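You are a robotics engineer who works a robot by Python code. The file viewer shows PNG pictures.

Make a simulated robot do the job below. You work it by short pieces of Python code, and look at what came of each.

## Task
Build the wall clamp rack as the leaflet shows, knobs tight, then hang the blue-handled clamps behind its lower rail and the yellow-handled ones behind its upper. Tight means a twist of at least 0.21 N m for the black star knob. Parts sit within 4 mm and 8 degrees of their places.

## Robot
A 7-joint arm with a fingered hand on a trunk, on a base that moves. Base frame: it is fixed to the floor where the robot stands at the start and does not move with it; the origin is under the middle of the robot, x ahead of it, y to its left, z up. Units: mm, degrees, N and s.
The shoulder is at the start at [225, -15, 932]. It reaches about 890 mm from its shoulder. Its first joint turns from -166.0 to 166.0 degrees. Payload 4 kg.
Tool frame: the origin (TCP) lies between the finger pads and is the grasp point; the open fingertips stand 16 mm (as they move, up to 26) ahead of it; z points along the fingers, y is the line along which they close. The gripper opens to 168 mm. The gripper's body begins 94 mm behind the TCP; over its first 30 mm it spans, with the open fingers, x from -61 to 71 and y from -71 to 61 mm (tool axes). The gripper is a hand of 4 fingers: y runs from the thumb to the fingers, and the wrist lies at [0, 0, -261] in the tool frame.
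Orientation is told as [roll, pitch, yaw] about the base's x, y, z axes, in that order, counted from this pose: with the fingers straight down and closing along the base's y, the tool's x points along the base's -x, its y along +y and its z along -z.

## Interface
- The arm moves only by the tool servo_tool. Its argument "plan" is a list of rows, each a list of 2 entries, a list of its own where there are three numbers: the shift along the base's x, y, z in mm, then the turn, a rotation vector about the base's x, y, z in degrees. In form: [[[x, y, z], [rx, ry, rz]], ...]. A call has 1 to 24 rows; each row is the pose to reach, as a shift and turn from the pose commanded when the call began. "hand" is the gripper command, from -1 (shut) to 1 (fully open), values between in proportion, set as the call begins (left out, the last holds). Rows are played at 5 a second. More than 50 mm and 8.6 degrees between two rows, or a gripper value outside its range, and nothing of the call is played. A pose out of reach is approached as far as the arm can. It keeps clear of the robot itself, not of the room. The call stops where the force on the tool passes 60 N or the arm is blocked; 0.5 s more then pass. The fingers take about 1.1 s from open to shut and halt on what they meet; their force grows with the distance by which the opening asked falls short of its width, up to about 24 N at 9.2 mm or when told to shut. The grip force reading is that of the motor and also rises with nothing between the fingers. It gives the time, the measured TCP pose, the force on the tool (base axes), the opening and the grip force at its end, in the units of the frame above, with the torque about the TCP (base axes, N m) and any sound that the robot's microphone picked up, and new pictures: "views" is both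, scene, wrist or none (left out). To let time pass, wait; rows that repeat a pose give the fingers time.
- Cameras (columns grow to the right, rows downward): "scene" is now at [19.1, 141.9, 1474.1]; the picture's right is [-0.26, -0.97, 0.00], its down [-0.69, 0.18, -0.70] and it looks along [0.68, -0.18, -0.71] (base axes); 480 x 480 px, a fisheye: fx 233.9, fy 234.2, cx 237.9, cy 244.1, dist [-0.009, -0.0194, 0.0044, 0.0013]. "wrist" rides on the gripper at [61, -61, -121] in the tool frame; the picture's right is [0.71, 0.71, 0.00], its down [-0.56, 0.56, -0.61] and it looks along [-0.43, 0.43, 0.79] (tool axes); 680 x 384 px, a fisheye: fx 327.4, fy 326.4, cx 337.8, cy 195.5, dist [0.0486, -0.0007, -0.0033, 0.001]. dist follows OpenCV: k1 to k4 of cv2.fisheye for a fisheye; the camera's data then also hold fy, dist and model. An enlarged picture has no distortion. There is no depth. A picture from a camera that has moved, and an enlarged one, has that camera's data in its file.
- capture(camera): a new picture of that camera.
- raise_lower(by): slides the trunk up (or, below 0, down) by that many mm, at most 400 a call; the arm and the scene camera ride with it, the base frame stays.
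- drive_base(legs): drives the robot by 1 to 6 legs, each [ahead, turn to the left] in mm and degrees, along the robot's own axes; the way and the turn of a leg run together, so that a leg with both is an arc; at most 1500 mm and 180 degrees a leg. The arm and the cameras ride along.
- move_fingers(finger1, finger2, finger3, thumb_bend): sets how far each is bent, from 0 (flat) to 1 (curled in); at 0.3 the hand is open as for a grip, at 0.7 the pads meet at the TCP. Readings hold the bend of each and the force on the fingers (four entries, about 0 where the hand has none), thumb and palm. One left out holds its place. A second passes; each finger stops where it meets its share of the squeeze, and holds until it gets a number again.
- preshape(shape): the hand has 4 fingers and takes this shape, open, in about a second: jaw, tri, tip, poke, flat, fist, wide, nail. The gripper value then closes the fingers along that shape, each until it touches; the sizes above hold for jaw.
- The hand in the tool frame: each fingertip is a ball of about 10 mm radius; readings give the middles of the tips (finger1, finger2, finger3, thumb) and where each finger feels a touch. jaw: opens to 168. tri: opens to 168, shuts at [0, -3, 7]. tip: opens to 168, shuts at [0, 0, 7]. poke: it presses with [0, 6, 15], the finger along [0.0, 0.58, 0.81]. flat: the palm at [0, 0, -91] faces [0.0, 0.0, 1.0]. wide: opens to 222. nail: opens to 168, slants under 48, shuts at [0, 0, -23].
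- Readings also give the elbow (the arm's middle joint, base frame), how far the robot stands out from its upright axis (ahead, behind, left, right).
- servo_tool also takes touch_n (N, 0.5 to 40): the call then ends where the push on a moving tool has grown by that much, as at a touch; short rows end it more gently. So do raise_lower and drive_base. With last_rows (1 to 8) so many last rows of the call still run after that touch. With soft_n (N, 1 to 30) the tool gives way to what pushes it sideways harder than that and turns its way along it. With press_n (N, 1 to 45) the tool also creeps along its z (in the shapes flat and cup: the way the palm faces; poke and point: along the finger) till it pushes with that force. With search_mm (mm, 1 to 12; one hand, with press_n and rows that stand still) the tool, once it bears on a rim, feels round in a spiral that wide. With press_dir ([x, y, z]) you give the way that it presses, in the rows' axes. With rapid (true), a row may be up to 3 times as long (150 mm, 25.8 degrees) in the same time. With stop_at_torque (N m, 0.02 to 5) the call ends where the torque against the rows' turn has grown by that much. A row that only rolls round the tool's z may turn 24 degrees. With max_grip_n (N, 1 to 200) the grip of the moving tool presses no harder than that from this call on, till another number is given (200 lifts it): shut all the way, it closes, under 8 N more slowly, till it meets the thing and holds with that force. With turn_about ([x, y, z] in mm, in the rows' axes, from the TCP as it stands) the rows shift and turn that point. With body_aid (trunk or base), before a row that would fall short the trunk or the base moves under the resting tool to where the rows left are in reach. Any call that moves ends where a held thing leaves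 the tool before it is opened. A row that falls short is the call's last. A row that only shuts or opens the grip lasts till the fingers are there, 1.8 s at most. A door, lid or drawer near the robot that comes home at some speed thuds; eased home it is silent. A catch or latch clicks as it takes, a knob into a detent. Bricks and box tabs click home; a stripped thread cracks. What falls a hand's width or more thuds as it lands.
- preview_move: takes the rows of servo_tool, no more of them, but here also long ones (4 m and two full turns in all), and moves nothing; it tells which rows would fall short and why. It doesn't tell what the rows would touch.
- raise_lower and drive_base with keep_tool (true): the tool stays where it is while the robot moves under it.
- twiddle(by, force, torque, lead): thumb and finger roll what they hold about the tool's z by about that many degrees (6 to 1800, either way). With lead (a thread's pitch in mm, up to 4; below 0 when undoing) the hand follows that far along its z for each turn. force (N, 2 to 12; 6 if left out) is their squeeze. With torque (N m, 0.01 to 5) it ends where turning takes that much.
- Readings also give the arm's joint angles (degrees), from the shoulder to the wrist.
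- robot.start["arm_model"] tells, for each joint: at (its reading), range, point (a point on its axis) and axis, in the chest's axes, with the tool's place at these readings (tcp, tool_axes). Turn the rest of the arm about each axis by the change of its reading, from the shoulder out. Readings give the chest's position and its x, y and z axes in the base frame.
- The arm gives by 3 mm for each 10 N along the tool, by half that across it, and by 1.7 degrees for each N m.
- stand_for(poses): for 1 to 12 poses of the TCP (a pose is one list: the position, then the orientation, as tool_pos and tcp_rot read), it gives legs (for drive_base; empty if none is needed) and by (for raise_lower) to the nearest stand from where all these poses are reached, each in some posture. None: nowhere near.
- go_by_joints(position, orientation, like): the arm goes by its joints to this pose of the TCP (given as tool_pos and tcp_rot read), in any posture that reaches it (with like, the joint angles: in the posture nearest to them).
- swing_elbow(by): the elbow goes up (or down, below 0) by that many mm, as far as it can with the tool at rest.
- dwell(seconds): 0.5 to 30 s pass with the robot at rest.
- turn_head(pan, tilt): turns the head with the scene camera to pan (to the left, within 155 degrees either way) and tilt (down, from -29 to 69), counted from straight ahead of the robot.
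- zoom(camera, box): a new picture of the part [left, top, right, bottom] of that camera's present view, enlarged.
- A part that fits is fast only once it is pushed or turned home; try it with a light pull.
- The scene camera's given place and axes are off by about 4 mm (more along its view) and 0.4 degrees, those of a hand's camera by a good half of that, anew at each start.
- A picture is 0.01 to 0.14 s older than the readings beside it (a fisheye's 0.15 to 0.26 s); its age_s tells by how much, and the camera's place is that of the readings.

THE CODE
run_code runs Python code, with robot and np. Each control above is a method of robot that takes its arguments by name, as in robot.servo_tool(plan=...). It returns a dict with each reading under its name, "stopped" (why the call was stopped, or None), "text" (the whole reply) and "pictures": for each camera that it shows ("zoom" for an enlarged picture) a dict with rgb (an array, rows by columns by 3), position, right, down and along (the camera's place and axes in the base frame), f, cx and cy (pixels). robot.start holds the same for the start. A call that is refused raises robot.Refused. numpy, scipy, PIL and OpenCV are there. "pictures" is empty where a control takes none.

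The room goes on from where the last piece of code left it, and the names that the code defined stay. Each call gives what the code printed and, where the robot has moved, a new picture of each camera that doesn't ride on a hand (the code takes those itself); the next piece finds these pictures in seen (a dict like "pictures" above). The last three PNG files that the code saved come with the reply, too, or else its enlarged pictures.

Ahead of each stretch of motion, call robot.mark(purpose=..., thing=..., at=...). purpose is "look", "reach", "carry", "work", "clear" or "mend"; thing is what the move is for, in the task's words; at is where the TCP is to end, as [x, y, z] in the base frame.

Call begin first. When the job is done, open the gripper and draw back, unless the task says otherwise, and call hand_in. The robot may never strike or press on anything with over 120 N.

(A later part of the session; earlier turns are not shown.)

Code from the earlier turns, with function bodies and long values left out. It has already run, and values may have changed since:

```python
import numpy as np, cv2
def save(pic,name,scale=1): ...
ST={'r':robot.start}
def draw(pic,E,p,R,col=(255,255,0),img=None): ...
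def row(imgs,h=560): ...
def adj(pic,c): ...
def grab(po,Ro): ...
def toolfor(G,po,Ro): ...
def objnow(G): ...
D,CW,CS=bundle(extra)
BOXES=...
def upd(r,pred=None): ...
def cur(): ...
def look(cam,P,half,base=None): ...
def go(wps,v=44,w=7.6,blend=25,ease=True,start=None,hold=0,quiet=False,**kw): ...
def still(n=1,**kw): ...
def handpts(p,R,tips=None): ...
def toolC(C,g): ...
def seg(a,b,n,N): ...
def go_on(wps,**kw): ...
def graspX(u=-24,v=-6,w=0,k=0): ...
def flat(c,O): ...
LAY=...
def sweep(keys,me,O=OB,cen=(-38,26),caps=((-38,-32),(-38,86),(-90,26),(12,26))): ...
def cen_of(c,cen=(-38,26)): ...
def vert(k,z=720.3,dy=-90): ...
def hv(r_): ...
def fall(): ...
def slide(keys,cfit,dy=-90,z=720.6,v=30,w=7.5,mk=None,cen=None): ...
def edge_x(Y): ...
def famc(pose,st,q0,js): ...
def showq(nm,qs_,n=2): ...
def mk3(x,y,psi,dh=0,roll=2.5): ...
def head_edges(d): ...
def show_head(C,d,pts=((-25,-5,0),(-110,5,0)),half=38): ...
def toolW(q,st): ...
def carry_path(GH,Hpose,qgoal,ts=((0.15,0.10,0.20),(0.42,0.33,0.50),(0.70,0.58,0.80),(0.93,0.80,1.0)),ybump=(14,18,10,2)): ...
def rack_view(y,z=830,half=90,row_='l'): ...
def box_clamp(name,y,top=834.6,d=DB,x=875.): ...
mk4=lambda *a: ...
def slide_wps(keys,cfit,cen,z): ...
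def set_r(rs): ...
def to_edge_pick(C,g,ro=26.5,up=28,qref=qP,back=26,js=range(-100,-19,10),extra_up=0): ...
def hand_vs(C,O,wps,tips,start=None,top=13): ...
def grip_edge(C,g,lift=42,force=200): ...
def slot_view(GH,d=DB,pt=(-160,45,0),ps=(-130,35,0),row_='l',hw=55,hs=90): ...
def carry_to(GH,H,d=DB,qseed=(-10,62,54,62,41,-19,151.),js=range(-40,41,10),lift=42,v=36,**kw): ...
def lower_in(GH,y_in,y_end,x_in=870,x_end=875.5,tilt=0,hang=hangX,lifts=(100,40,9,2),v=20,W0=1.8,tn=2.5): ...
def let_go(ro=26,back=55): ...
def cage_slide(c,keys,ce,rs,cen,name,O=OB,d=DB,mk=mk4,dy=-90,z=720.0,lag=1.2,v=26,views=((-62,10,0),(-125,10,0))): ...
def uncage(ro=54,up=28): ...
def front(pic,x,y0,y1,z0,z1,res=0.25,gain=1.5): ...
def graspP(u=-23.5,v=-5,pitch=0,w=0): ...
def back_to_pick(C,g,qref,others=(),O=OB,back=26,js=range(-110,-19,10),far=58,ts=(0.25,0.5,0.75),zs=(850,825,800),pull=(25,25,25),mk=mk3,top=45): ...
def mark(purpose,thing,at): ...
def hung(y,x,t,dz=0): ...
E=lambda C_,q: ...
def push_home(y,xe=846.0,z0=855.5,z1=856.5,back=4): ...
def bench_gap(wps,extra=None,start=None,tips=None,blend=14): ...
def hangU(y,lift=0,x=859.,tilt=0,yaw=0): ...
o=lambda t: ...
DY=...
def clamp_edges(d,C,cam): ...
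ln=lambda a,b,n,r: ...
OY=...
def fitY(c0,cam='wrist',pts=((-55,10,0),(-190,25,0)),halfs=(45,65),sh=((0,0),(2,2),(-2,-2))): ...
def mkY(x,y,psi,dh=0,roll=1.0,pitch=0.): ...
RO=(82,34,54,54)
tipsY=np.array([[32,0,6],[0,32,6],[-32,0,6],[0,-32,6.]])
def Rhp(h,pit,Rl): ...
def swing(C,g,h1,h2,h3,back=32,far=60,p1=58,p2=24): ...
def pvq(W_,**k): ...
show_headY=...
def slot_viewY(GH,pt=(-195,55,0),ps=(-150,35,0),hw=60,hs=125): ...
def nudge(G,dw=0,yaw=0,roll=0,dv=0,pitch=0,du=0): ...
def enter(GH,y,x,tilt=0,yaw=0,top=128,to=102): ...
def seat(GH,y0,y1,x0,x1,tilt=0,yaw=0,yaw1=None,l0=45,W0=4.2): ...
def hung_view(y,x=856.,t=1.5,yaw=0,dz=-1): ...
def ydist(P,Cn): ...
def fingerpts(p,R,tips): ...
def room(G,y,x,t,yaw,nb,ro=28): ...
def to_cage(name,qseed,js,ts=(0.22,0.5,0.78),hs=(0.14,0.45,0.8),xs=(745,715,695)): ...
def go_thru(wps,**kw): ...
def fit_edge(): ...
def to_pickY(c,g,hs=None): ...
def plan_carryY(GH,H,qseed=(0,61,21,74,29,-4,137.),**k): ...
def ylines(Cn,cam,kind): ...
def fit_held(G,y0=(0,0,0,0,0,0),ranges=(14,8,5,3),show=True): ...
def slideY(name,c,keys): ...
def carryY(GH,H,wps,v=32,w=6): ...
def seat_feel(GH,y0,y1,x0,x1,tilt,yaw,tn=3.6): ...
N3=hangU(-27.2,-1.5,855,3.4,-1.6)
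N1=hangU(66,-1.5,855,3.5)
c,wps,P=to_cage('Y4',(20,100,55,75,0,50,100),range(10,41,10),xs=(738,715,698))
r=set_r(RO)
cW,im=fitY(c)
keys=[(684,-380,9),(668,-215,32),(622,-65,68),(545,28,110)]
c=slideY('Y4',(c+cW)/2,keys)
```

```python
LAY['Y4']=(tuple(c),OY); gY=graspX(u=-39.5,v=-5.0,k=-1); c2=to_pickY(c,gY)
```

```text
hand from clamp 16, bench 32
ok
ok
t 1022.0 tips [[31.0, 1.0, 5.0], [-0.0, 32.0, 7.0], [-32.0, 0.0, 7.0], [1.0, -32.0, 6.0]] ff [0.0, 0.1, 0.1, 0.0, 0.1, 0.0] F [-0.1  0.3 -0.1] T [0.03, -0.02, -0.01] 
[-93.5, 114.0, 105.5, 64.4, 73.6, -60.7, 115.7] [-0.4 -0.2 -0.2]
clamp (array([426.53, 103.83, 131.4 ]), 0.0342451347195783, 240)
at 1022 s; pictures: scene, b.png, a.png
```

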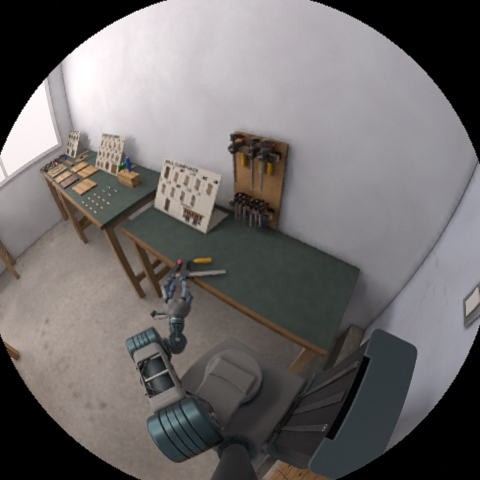

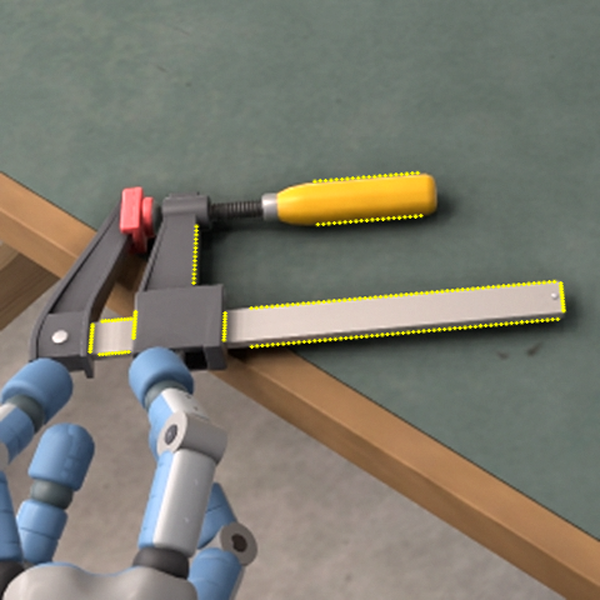

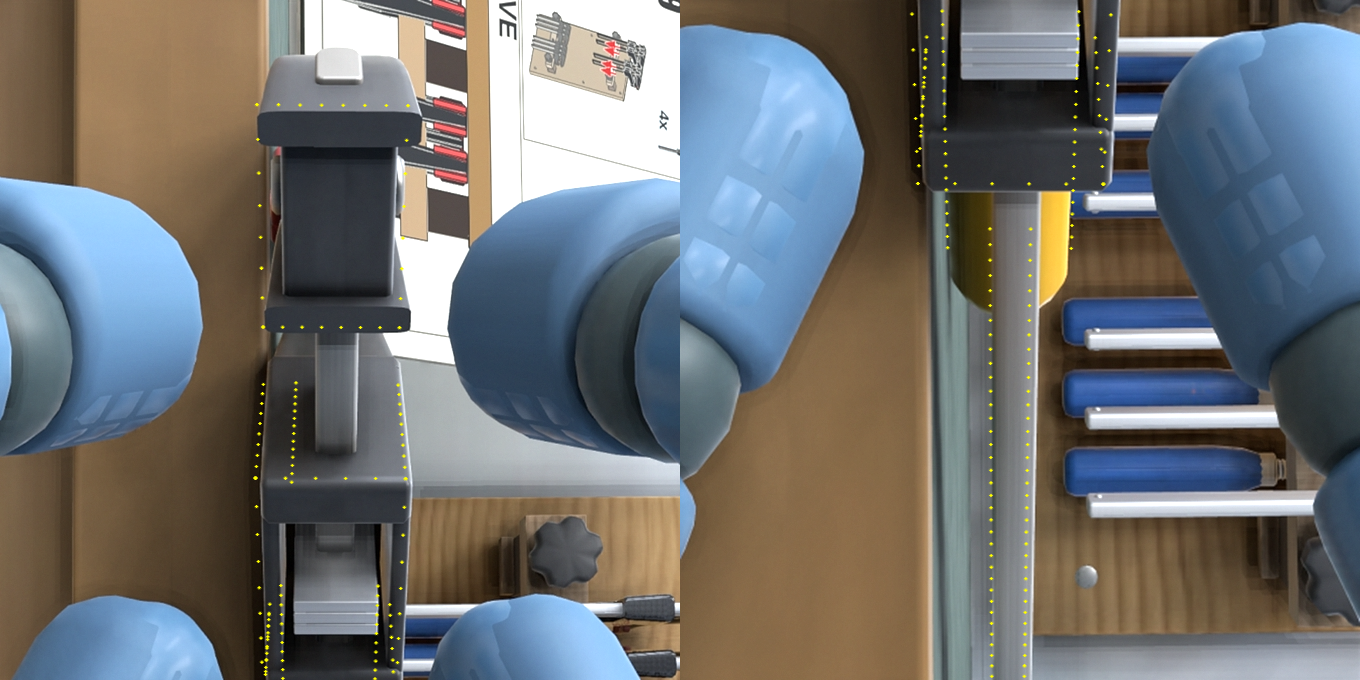

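```python
C=mkY(*c2,dh=0.3,roll=0.4); GH0=grip_edge(C,gY); print(GH0 is not None, ST['r']['joint angles'])
ok=False
if GH0 is not None and min(ST['r']['finger forces'][i] for i in (0,1,2,4))>19:
    GH=nudge(GH0,dw=0.4,yaw=1.8,du=-1.5); H=toolfor(GH,*hangU(24.5,136,851,0,2)); wps,ok=plan_carryY(GH,H,qseed=(0,50,35,52,42,3,132.),yb=(0,0,-6,-6)); LAY.pop('Y4')
    for w in wps: print(w[0],w[1][:,2])
    if ok: ok=carryY(GH,H,wps)
    if ok: G2=fit_held(GH)
```

```text
err [ 0.3 -0.4 -1.1] 
t 1025.9 tips [[22.0, 0.0, 6.0], [-0.0, 25.0, 6.0], [-22.0, 0.0, 6.0], [0.0, -17.0, 5.0]] ff [14.3, 13.2, 13.8, 0.0, 13.6, 0.0] F [1.  1.  0.2] T [0.05, -0.02, 0.02] 
   touch-middle [[-5.3, -4.9, 0.8], [-4.3, -5.1, -0.6], [4.9, 4.8, 0.1], [4.2, 4.8, 0.2]]
True [-84.8, 110.1, 103.2, 65.4, 66.4, -64.5, 108.8]
at 1026 s; pictures: scene
```

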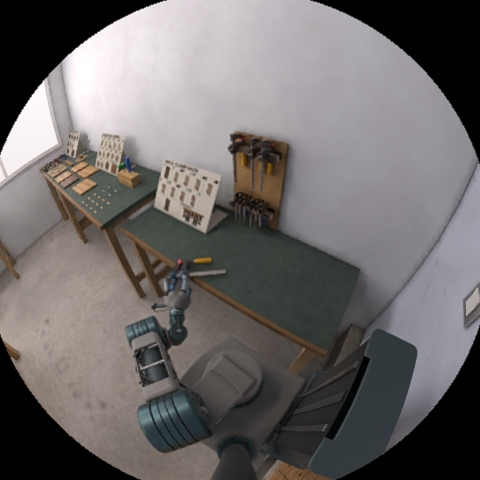

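```python
save(show_headY(objnow(GH0)),'a.png'); print(ST['r']['text'][:400])
cS,im=fitY(c2,cam='scene',pts=((-120,25,0),),halfs=(135,)); save(im,'b.png'); print(cS-c2, objnow(GH0)[0], mkY(*c2)[0])
```

```text
clock: 1025.9
tool_pos: [430.6, 125.6, 708.1]
tcp_rot: [90.7, 44.9, -40.3]
contact_force: [0.7, 1.3, 0.5]
mean force: [0.82, 1.12, 0.24]
wrist_torque: [0.05, -0.01, 0.02]
grip_width: 27.5
gripper_force: 17.2
shape: jaw
bend: [0.65, 0.63, 0.65, 0.65]
finger forces: [14.3, 13.2, 13.8, 0.0, 13.6, 0.0]
fingertips: [[22.0, 0.2, 5.9], [-0.2, 24.9, 6.1], [-22.5, 0.1, 6.1], [0.0, -17.4, 4.6]]
touch: [[16.
clamp (array([426.31, 102.95, 131.75]), 0.042750284349672846, 213)
[-0.31 -1.23  0.43] [427.37 103.53 708.35] [426.62 104.19 709.9 ]
at 1026 s; pictures: a.png, b.png
```

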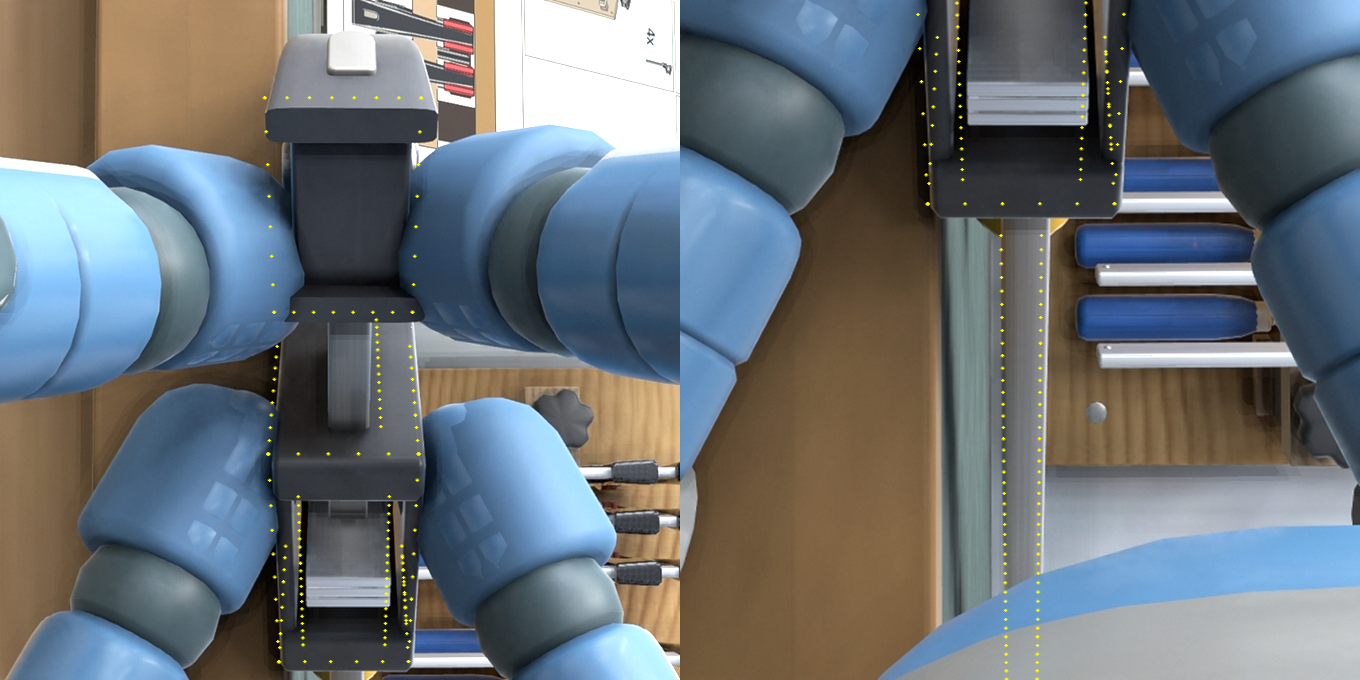

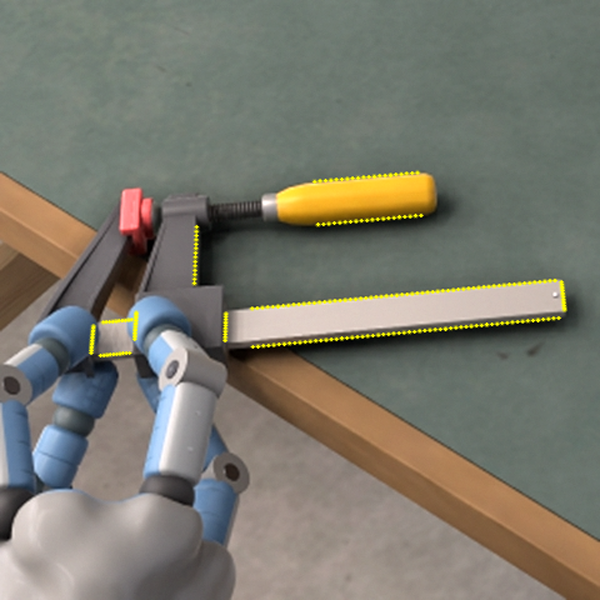

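```python
MEND=True
c3=(cS*2+c2)/3; C=mkY(*c3,dh=0.4,roll=0.4); gY=graspX(u=-38.6,v=-5.0,k=-1); Pk=toolC(C,gY); mark('mend','yellow-handled clamp',Pk[0])
r=still(1,hand=hv(32)); r=go_on([Pk],v=3,hold=2,quiet=True); print('err',(cur()[0]-Pk[0]).round(1)); fall()
save(show_headY(C),'a.png')
```

```text
err [-0.6  0.3  0.3]
t 1028.1 tips [[32.0, -0.0, 7.0], [-0.0, 32.0, 6.0], [-33.0, 1.0, 6.0], [0.0, -31.0, 7.0]] ff [0.0, 0.0, 0.0, 0.0, 0.1, 0.1] F [ 0.  -0.  -0.2] T [-0.0, -0.01, 0.02]
at 1028 s; pictures: scene, a.png
```

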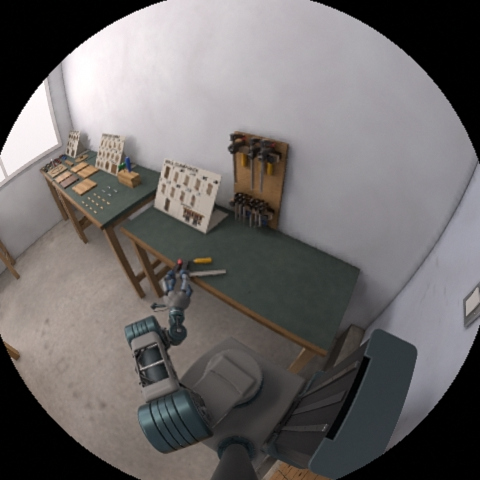

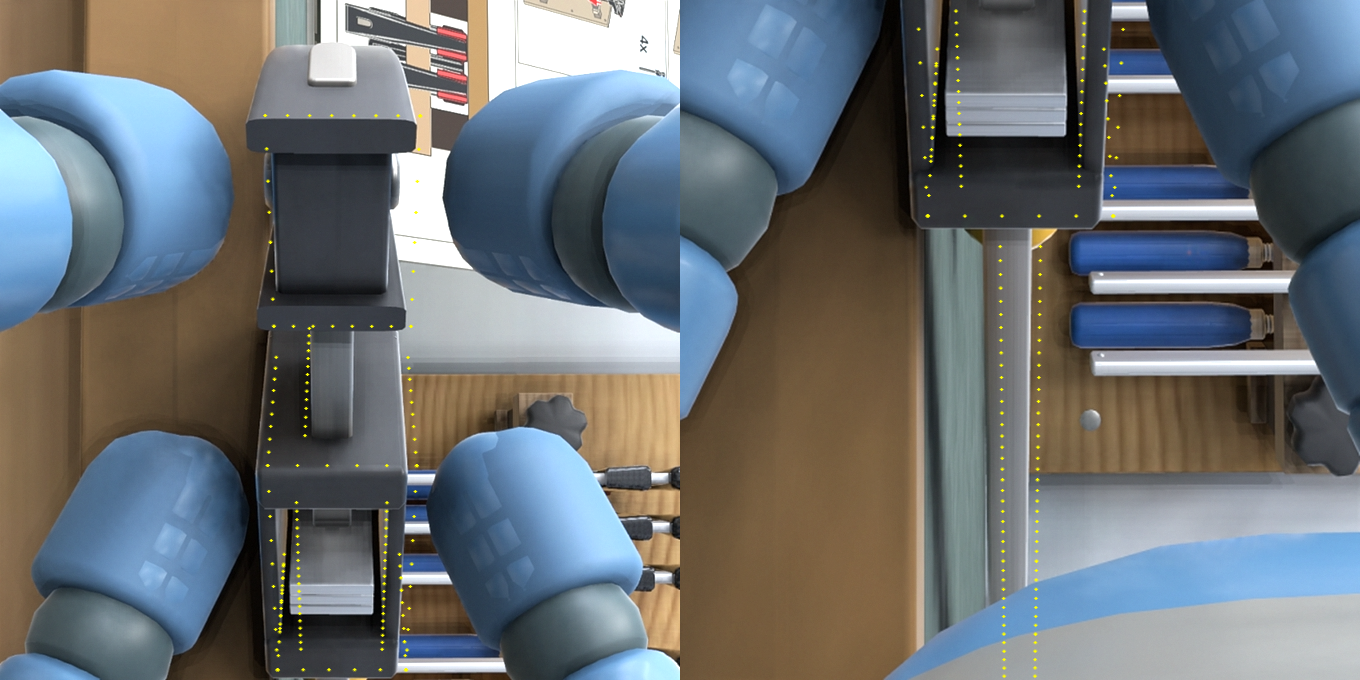

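```python
p,R=cur(); r=go([(Pk[0]+[0,0,-0.7],Pk[1])],v=3,hold=1,quiet=True)
r=still(2,hand=-1,max_grip_n=200); r=still(1); fall()
GH0=grab(*mkY(*c3,dh=-0.4,roll=0.4)); save(show_headY(objnow(GH0)),'a.png'); print(GH0[0])
```

```text
t 1030.5 tips [[20.0, 0.0, 6.0], [-0.0, 23.0, 6.0], [-23.0, 0.0, 6.0], [0.0, -18.0, 6.0]] ff [15.1, 15.8, 14.5, 0.0, 16.3, 0.1] F [0.6 0.8 0.2] T [-0.0, -0.02, -0.03] 
   touch-middle [[-3.7, -4.7, 1.2], [-5.0, -4.4, -0.5], [4.9, 5.1, -0.6], [5.5, 3.7, -0.4]]
[ 26.43 -28.26  11.89]
at 1031 s; pictures: scene, a.png
```

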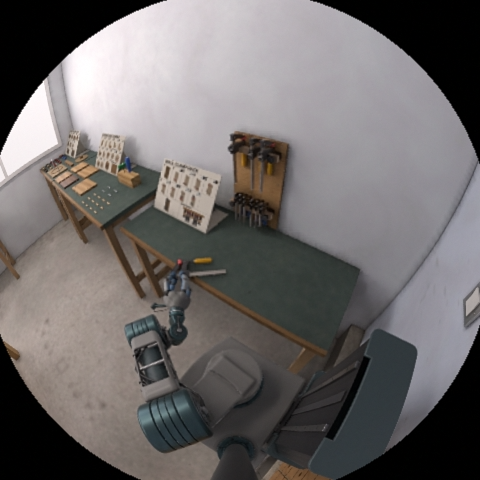

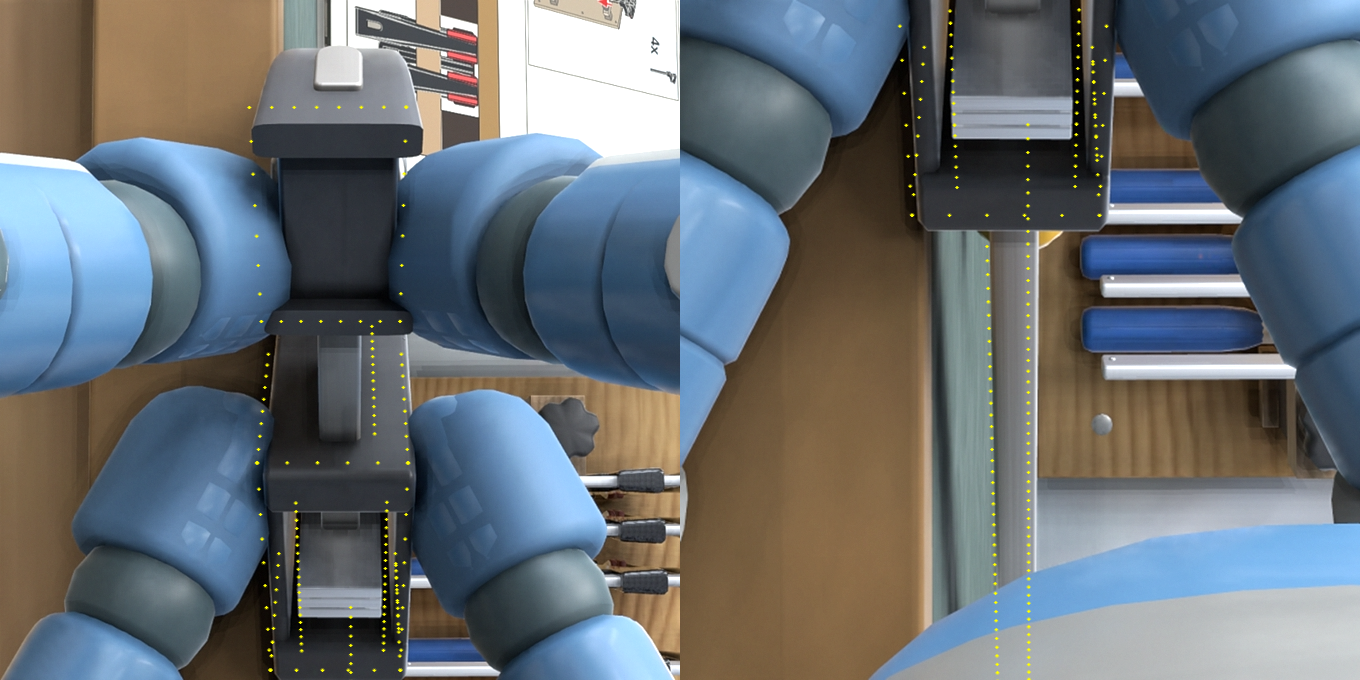

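```python
r=still(2,hand=-0.9,max_grip_n=199); fall(); print(r['gripper_force'],r['grip_width'])
if min(r['finger forces'][i] for i in (0,1,2,4))<19:
    r=still(2,hand=-1,max_grip_n=200); fall(); print(r['gripper_force'],r['grip_width'])
print(r['text'][-500:])
```

```text
t 1031.1 tips [[20.0, 0.0, 6.0], [-0.0, 23.0, 6.0], [-23.0, 0.0, 6.0], [0.0, -18.0, 6.0]] ff [15.0, 15.9, 14.4, 0.0, 16.4, 0.1] F [0.6 0.3 0.4] T [-0.02, 0.01, -0.02] 
   touch-middle [[-3.8, -5.0, 0.3], [-4.6, -4.2, -0.4], [4.6, 4.7, -0.7], [5.6, 3.9, 0.0]]
17.1 26.2
t 1031.7 tips [[20.0, 0.0, 6.0], [-0.0, 23.0, 6.0], [-23.0, 0.0, 6.0], [0.0, -18.0, 6.0]] ff [15.0, 15.8, 14.3, 0.1, 16.4, 0.0] F [ 0.8  0.7 -0. ] T [-0.04, -0.02, 0.0] 
   touch-middle [[-3.9, -4.8, 0.6], [-4.8, -4.1, -0.5], [5.0, 4.6, -0.9], [5.4, 3.4, 0.0]]
17.0 26.2
, 4.8, 5.6], [5.4, -15.0, 5.8]]
joint angles: [-84.8, 110.3, 102.1, 67.0, 65.7, -65.1, 108.8]
elbow: [170.3, -129.2, 939.6]
joints allow a turn about the tool's z of: [80.0, -300.0]
trunk travel left (down, up): [-517.0, 73.0]
robot x, y, heading: [271.8, -418.9, 97.8]
stands out: [547.0, 258.0, 267.0, 267.0]
chest position: [267.6, -416.7, 1029.9]
chest axes: [[-0.134, 0.991, 0.0], [-0.991, -0.134, -0.0001], [-0.0001, 0.0, 1.0]]
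head pan, tilt: [-54.9, 45.1]
stops so far: 1, the hardest at 68 N
at 1032 s; pictures: scene
```

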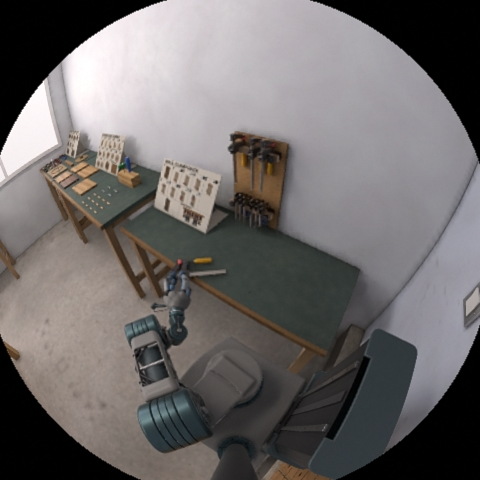

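```python
r=upd(robot.move_fingers(finger1=0.72,finger2=0.72,finger3=0.72,thumb_bend=0.72)); fall(); print(r['gripper_force'],r['grip_width'],r['bend'])
save(show_headY(objnow(GH0)),'a.png')
```

```text
t 1032.8 tips [[22.0, 0.0, 10.0], [-0.0, 25.0, 9.0], [-22.0, -1.0, 11.0], [0.0, -20.0, 12.0]] ff [6.4, 6.9, 3.8, 0.0, 10.4, 0.1] F [-0.1 -0.   0.2] T [-0.09, -0.03, 0.01] 
   touch-middle [[-5.7, -5.4, -0.2], [-4.7, -4.9, 0.1], [3.9, 5.6, -1.8], [5.5, 5.3, -0.9]]
13.6 14.1 [0.63, 0.62, 0.62, 0.7]
at 1033 s; pictures: scene, a.png
```

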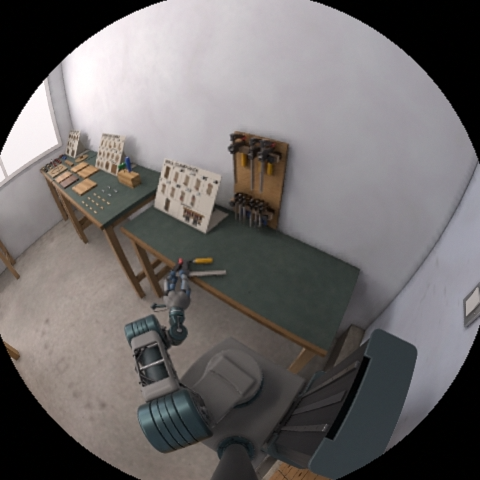

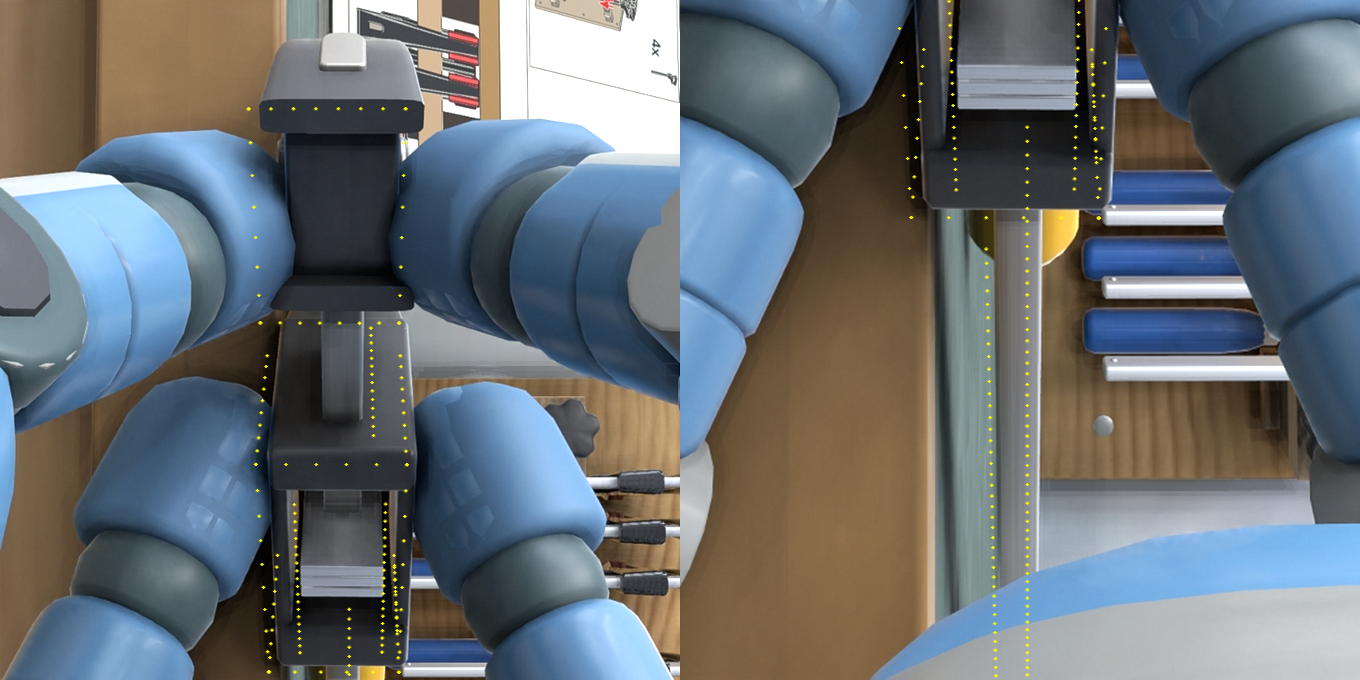

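```python
r=still(2,hand=hv(38)); fall()
cS,im=fitY(c3+[3,3,0],cam='scene',pts=((-120,25,0),),halfs=(135,)); save(im,'b.png'); print(cS-c3)
save(show_headY(mkY(*cS,roll=0.4)),'a.png')
for v_ in (-5,-3):
    Pk=toolC(mkY(*cS,roll=0.4),graspX(u=-38.6,v=v_,k=-1))
    for ro in (32,38):
        P_,rad=handpts(*Pk,tipsY*[ro/32,ro/32,1]); k=P_[:,2]-rad<700; print(v_,ro,'low fingers reach X',(P_[k,0]+rad[k]).max().round(1))
```

```text
t 1034.3 tips [[38.0, -0.0, 8.0], [-0.0, 38.0, 8.0], [-38.0, -0.0, 6.0], [0.0, -38.0, 7.0]] ff [0.0, 0.1, 0.0, 0.0, 0.0, 0.1] F [-0.5  0.  -0.5] T [-0.02, -0.02, 0.03] 
clamp (array([430.71, 106.52, 129.4 ]), 0.009607311764067605, 242)
[ 4.3   3.16 -2.21]
-5 32 low fingers reach X 474.8
-5 38 low fingers reach X 477.5
-3 32 low fingers reach X 476.3
-3 38 low fingers reach X 479.0
at 1034 s; pictures: scene, b.png, a.png
```

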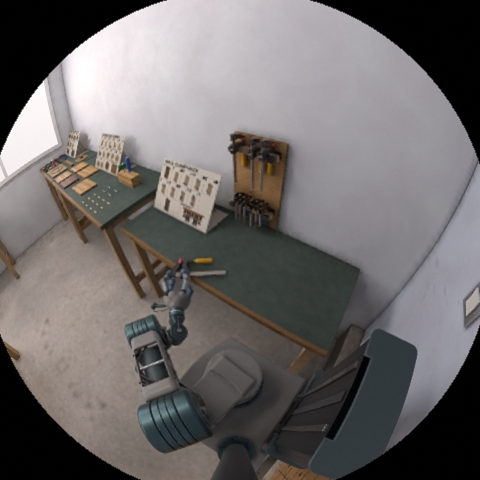

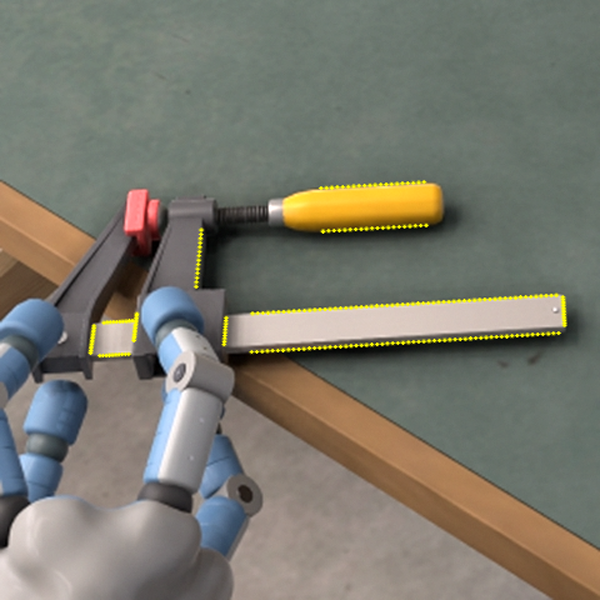

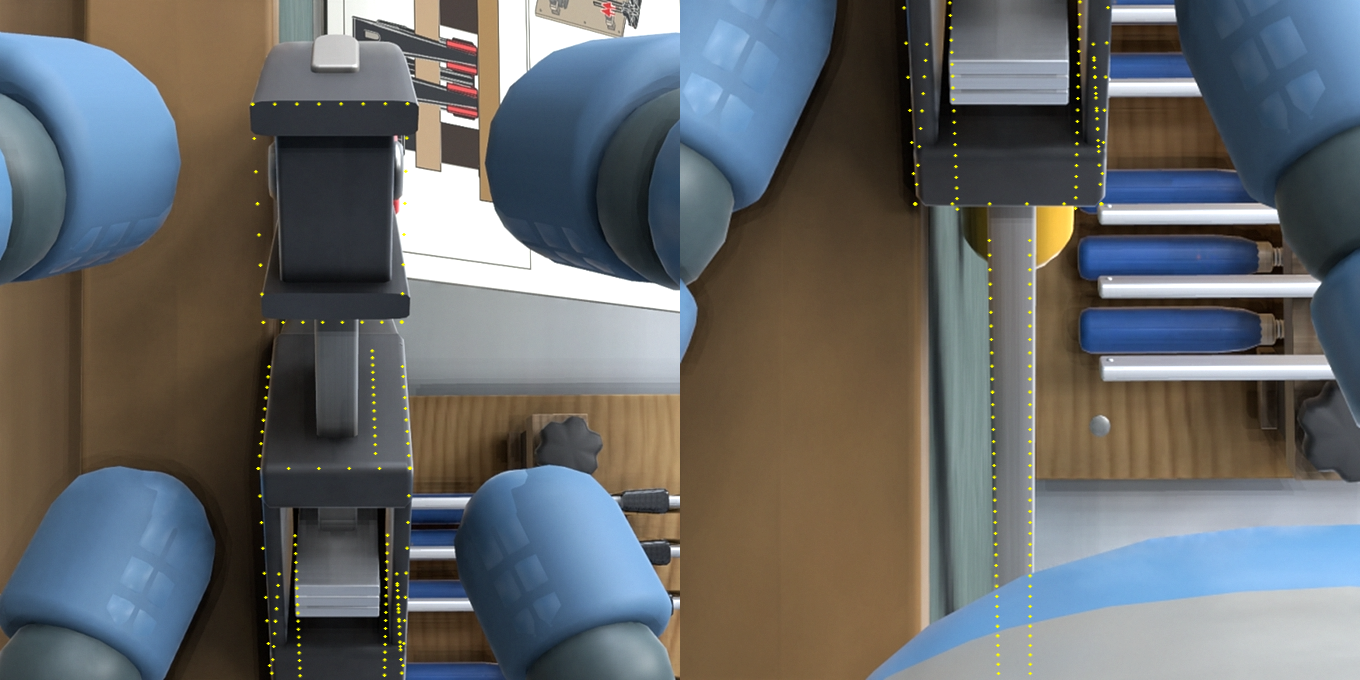

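```python
c4=cS; C=mkY(*c4,dh=0.1,roll=0.4); gY=graspX(u=-38.6,v=-3.3,k=-1); Pk=toolC(C,gY); mark('mend','yellow-handled clamp',Pk[0])
r=go([Pk],v=4,hold=2,hand=hv(32),quiet=True); print('err',(cur()[0]-Pk[0]).round(1),r['stopped'] or ''); G_=grab(*C); print(G_[0], -gY[1].T@gY[0])
r=still(2,hand=-1,max_grip_n=200); r=still(1); fall(); print(r['gripper_force'])
GH0=G_; save(show_headY(objnow(GH0)),'a.png')
```

```text
err [-0.8 -0.4 -0.8] 
[ 27.69 -26.51  12.31] [ 27.29 -27.29  11.3 ]
t 1037.3 tips [[21.0, -1.0, 6.0], [0.0, 23.0, 7.0], [-22.0, -0.0, 6.0], [-0.0, -19.0, 5.0]] ff [21.9, 24.0, 23.1, 0.0, 22.3, 0.0] F [ 0.4 -0.8  0.8] T [0.03, -0.06, -0.11] 
   touch-middle [[-4.6, -3.7, 0.9], [-4.7, -3.5, 0.1], [4.6, 4.1, -0.5], [4.7, 5.4, 0.8]]
24.2
at 1037 s; pictures: scene, a.png
```

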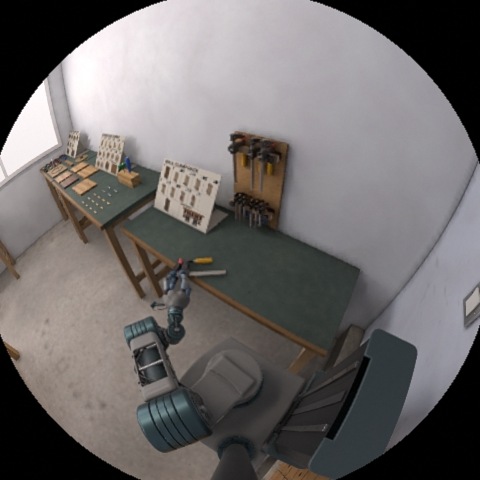

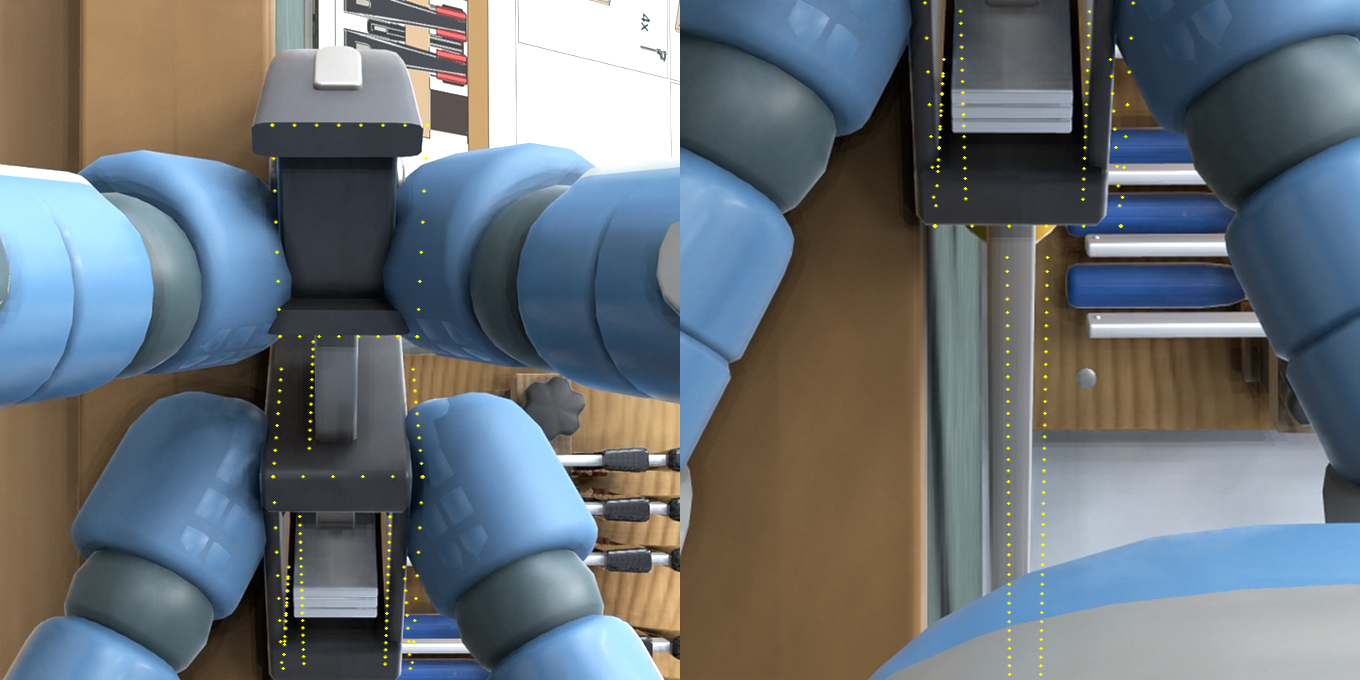

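```python
MEND=False
GH=nudge(GH0,dw=1.4,yaw=1.8,du=-1.5); H=toolfor(GH,*hangU(24.5,136,851,0,2)); wps,ok=plan_carryY(GH,H,qseed=(0,50,35,52,42,3,132.),yb=(0,0,-6,-6)); LAY.pop('Y4')
for w in wps: print(w[0],w[1][:,2])
if ok: ok=carryY(GH,H,wps)
if ok: G2=fit_held(GH)
```

```text
goal 42 [-10.  60.  34.  47.  40.   7. 129.]
clear: board 12@1.0 y3 16@0.8 railU 16@1.0 usM 17@1.0 y1 20@1.0
24 rows; every row is in reach
fingertips at the last pose, as now bent (base frame): [[836.0, 123.0, 1318.0], [838.0, 121.0, 1287.0], [832.0, 152.0, 1288.0], [831.0, 150.0, 1317.0]]
True (np.float64(36.6), 0)
[445.66  69.2  768.63] [0.77 0.64 0.01]
[477.11  64.78 875.49] [0.88 0.47 0.08]
[ 563.61   52.63 1057.14] [0.98 0.19 0.1 ]
[ 654.04   33.93 1228.11] [1.   0.03 0.04]
[ 740.54   21.79 1313.6 ] [1.   0.   0.01]
[ 838.84   21.18 1302.91] [1.   0.01 0.  ]
t 1045.1 tips [[21.0, -1.0, 6.0], [-0.0, 21.0, 6.0], [-22.0, -0.0, 6.0], [-0.0, -19.0, 5.0]] ff [23.5, 29.4, 29.5, 0.1, 23.5, 0.0] F [-0.1 -0.2 -4.2] T [0.02, 0.15, 0.02] 
   touch-middle [[-5.9, -3.4, 0.1], [-3.9, -2.4, 0.5], [4.4, 4.1, 0.0], [3.9, 5.3, 1.7]]
[-8.0, 59.6, 46.8, 25.4, 39.4, 13.7, 123.3] [ 1.4 -0.2  1.4]
dw yaw roll dv pitch du [-0.11 -0.2   0.12 -1.91  0.59  3.31] res 0.35 152
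at 1045 s; pictures: scene, a.png, b.png
```

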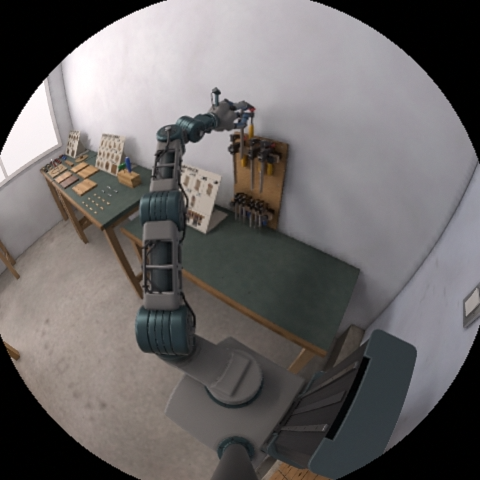

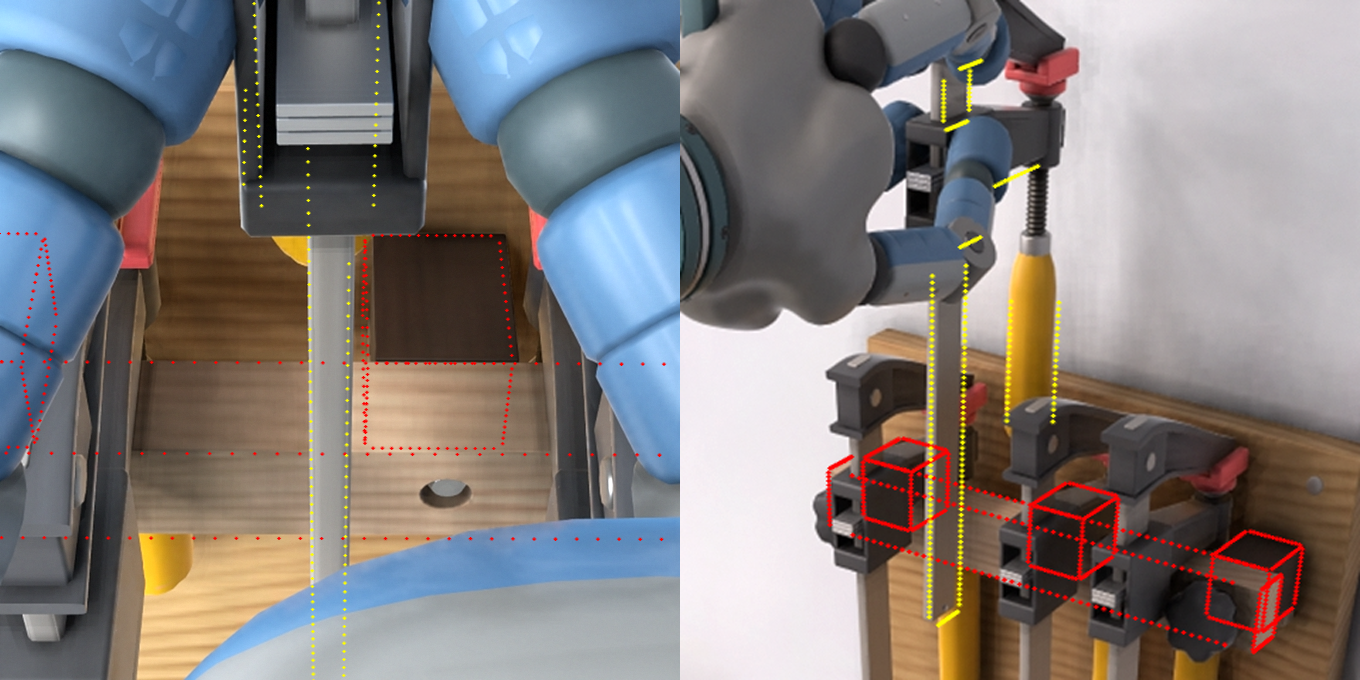

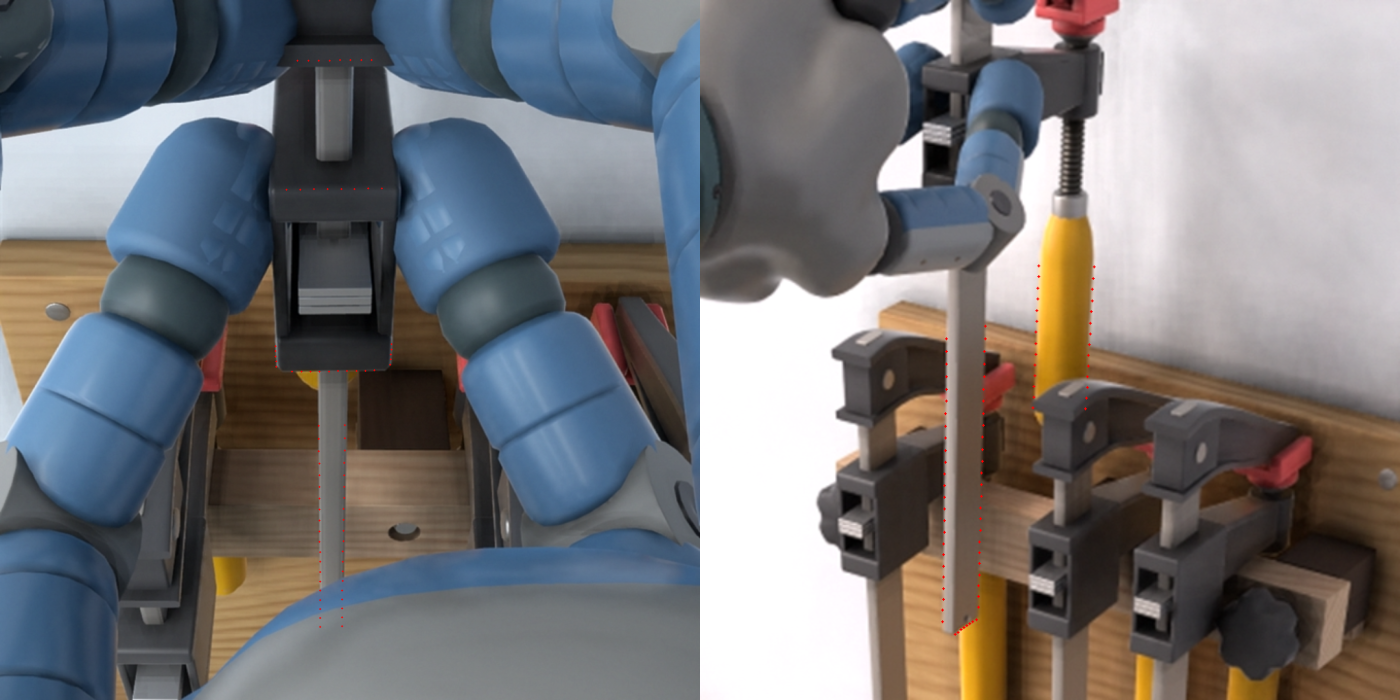

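```python
GH=G2
for x,t in ((854,2.5),(852.5,4),(851.5,5)): print(x,t,[(yw,tuple(map(float,room(GH,25.3,x,t,yw,[N1]))),tuple(map(float,room(GH,25.3,x,t,yw,[N3])))) for yw in (2.5,3.5,4.5)])
qw=adj(look('wrist',np.array([860,21,1180]),85),CW); qs=adj(look('scene',np.array([870,20,1150]),100),CS); A_=[(0,0,-1),(0,0,1),(0,1,0),(0,-1,0)]
J=[seg((u,-14.5,-8.7),(u,-14.5,8.7),8,A_) for u in (-1.5,-27.7)]+[seg((-1,-14.5,w_),(-1,10,w_),8,A_) for w_ in (-8.7,8.7)]
ims=[]
for q in (qw,qs):
    im=np.clip(q['rgb']*1.4,0,255).astype('u1')
    for Cn in (N1,N3): im=draw(q,head_edges(DY)+J,*Cn,img=im)
    ims.append(im)
save(row(ims,740),'a.png')
```

```text
854 2.5 [(2.5, (10.2, 7.7), (10.8, 8.5)), (3.5, (11.7, 9.3), (9.2, 6.8)), (4.5, (13.3, 10.8), (7.6, 5.2))]
852.5 4 [(2.5, (10.9, 8.5), (11.8, 9.4)), (3.5, (12.5, 10.1), (10.2, 7.9)), (4.5, (14.1, 11.6), (8.6, 6.3))]
851.5 5 [(2.5, (11.6, 9.0), (12.4, 10.0)), (3.5, (13.1, 10.5), (10.8, 8.4)), (4.5, (14.6, 12.1), (9.2, 6.8))]
at 1045 s; pictures: a.png
```

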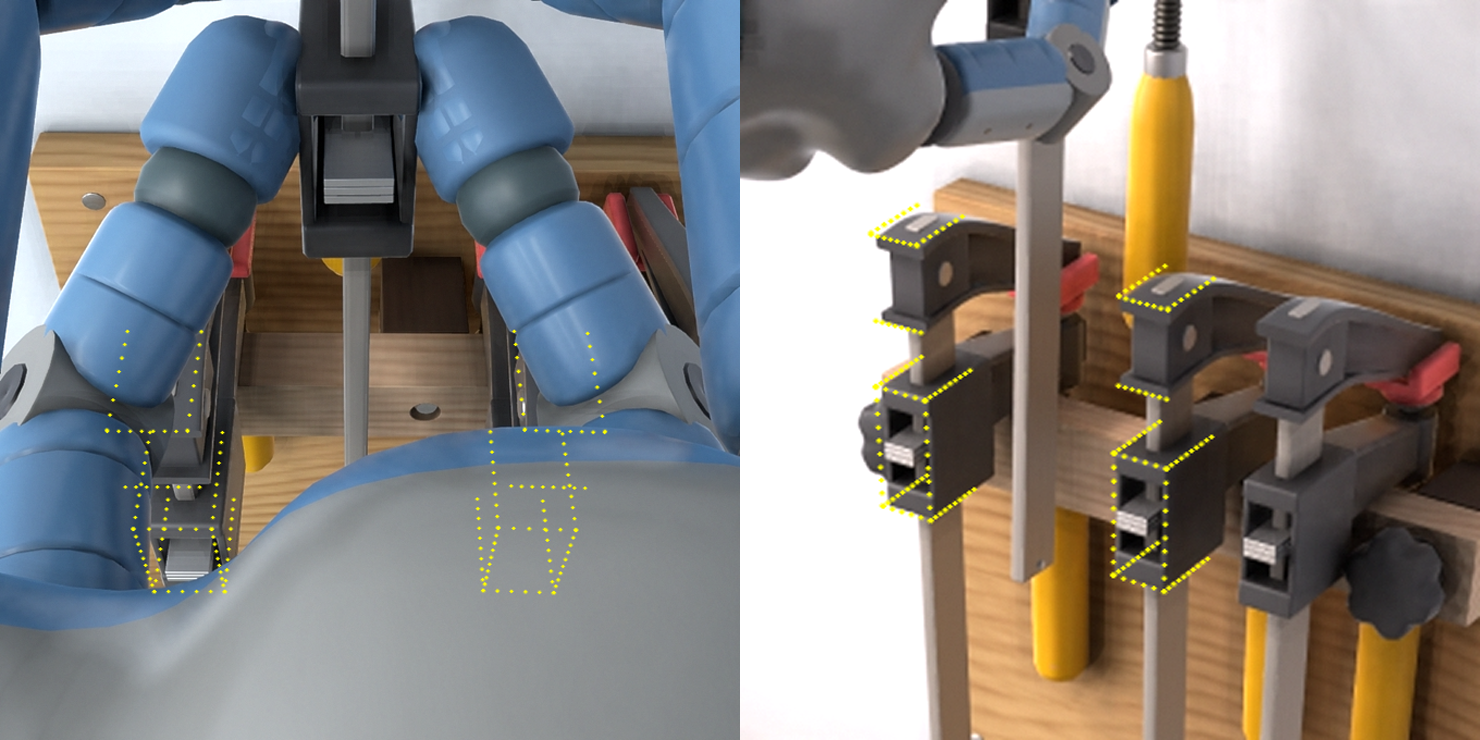

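```python
N1=hangU(65.3,-1.5,855,3.5)
mark('carry','yellow-handled clamp',toolfor(GH,*hangU(25,0,850.7,4.5,3))[0])
r=go([toolfor(GH,*hangU(25.5,128,851.3,2.5,3))],v=6,w=2,quiet=True)
ok=enter(GH,25.5,851.3,tilt=2.5,yaw=3,top=120); slot_viewY(GH,pt=(-160,45,0))
print([tuple(map(float,room(GH,25,850.7,4.5,yw,[n]))) for yw in (2.5,3) for n in (N1,N3)])
```

```text
entered [-0.8 -0.3  1.6] [ 0.  -0.5 -3.8] 
[(11.6, 9.1), (12.5, 10.1), (12.4, 9.8), (11.7, 9.3)]
at 1049 s; pictures: scene, a.png
```

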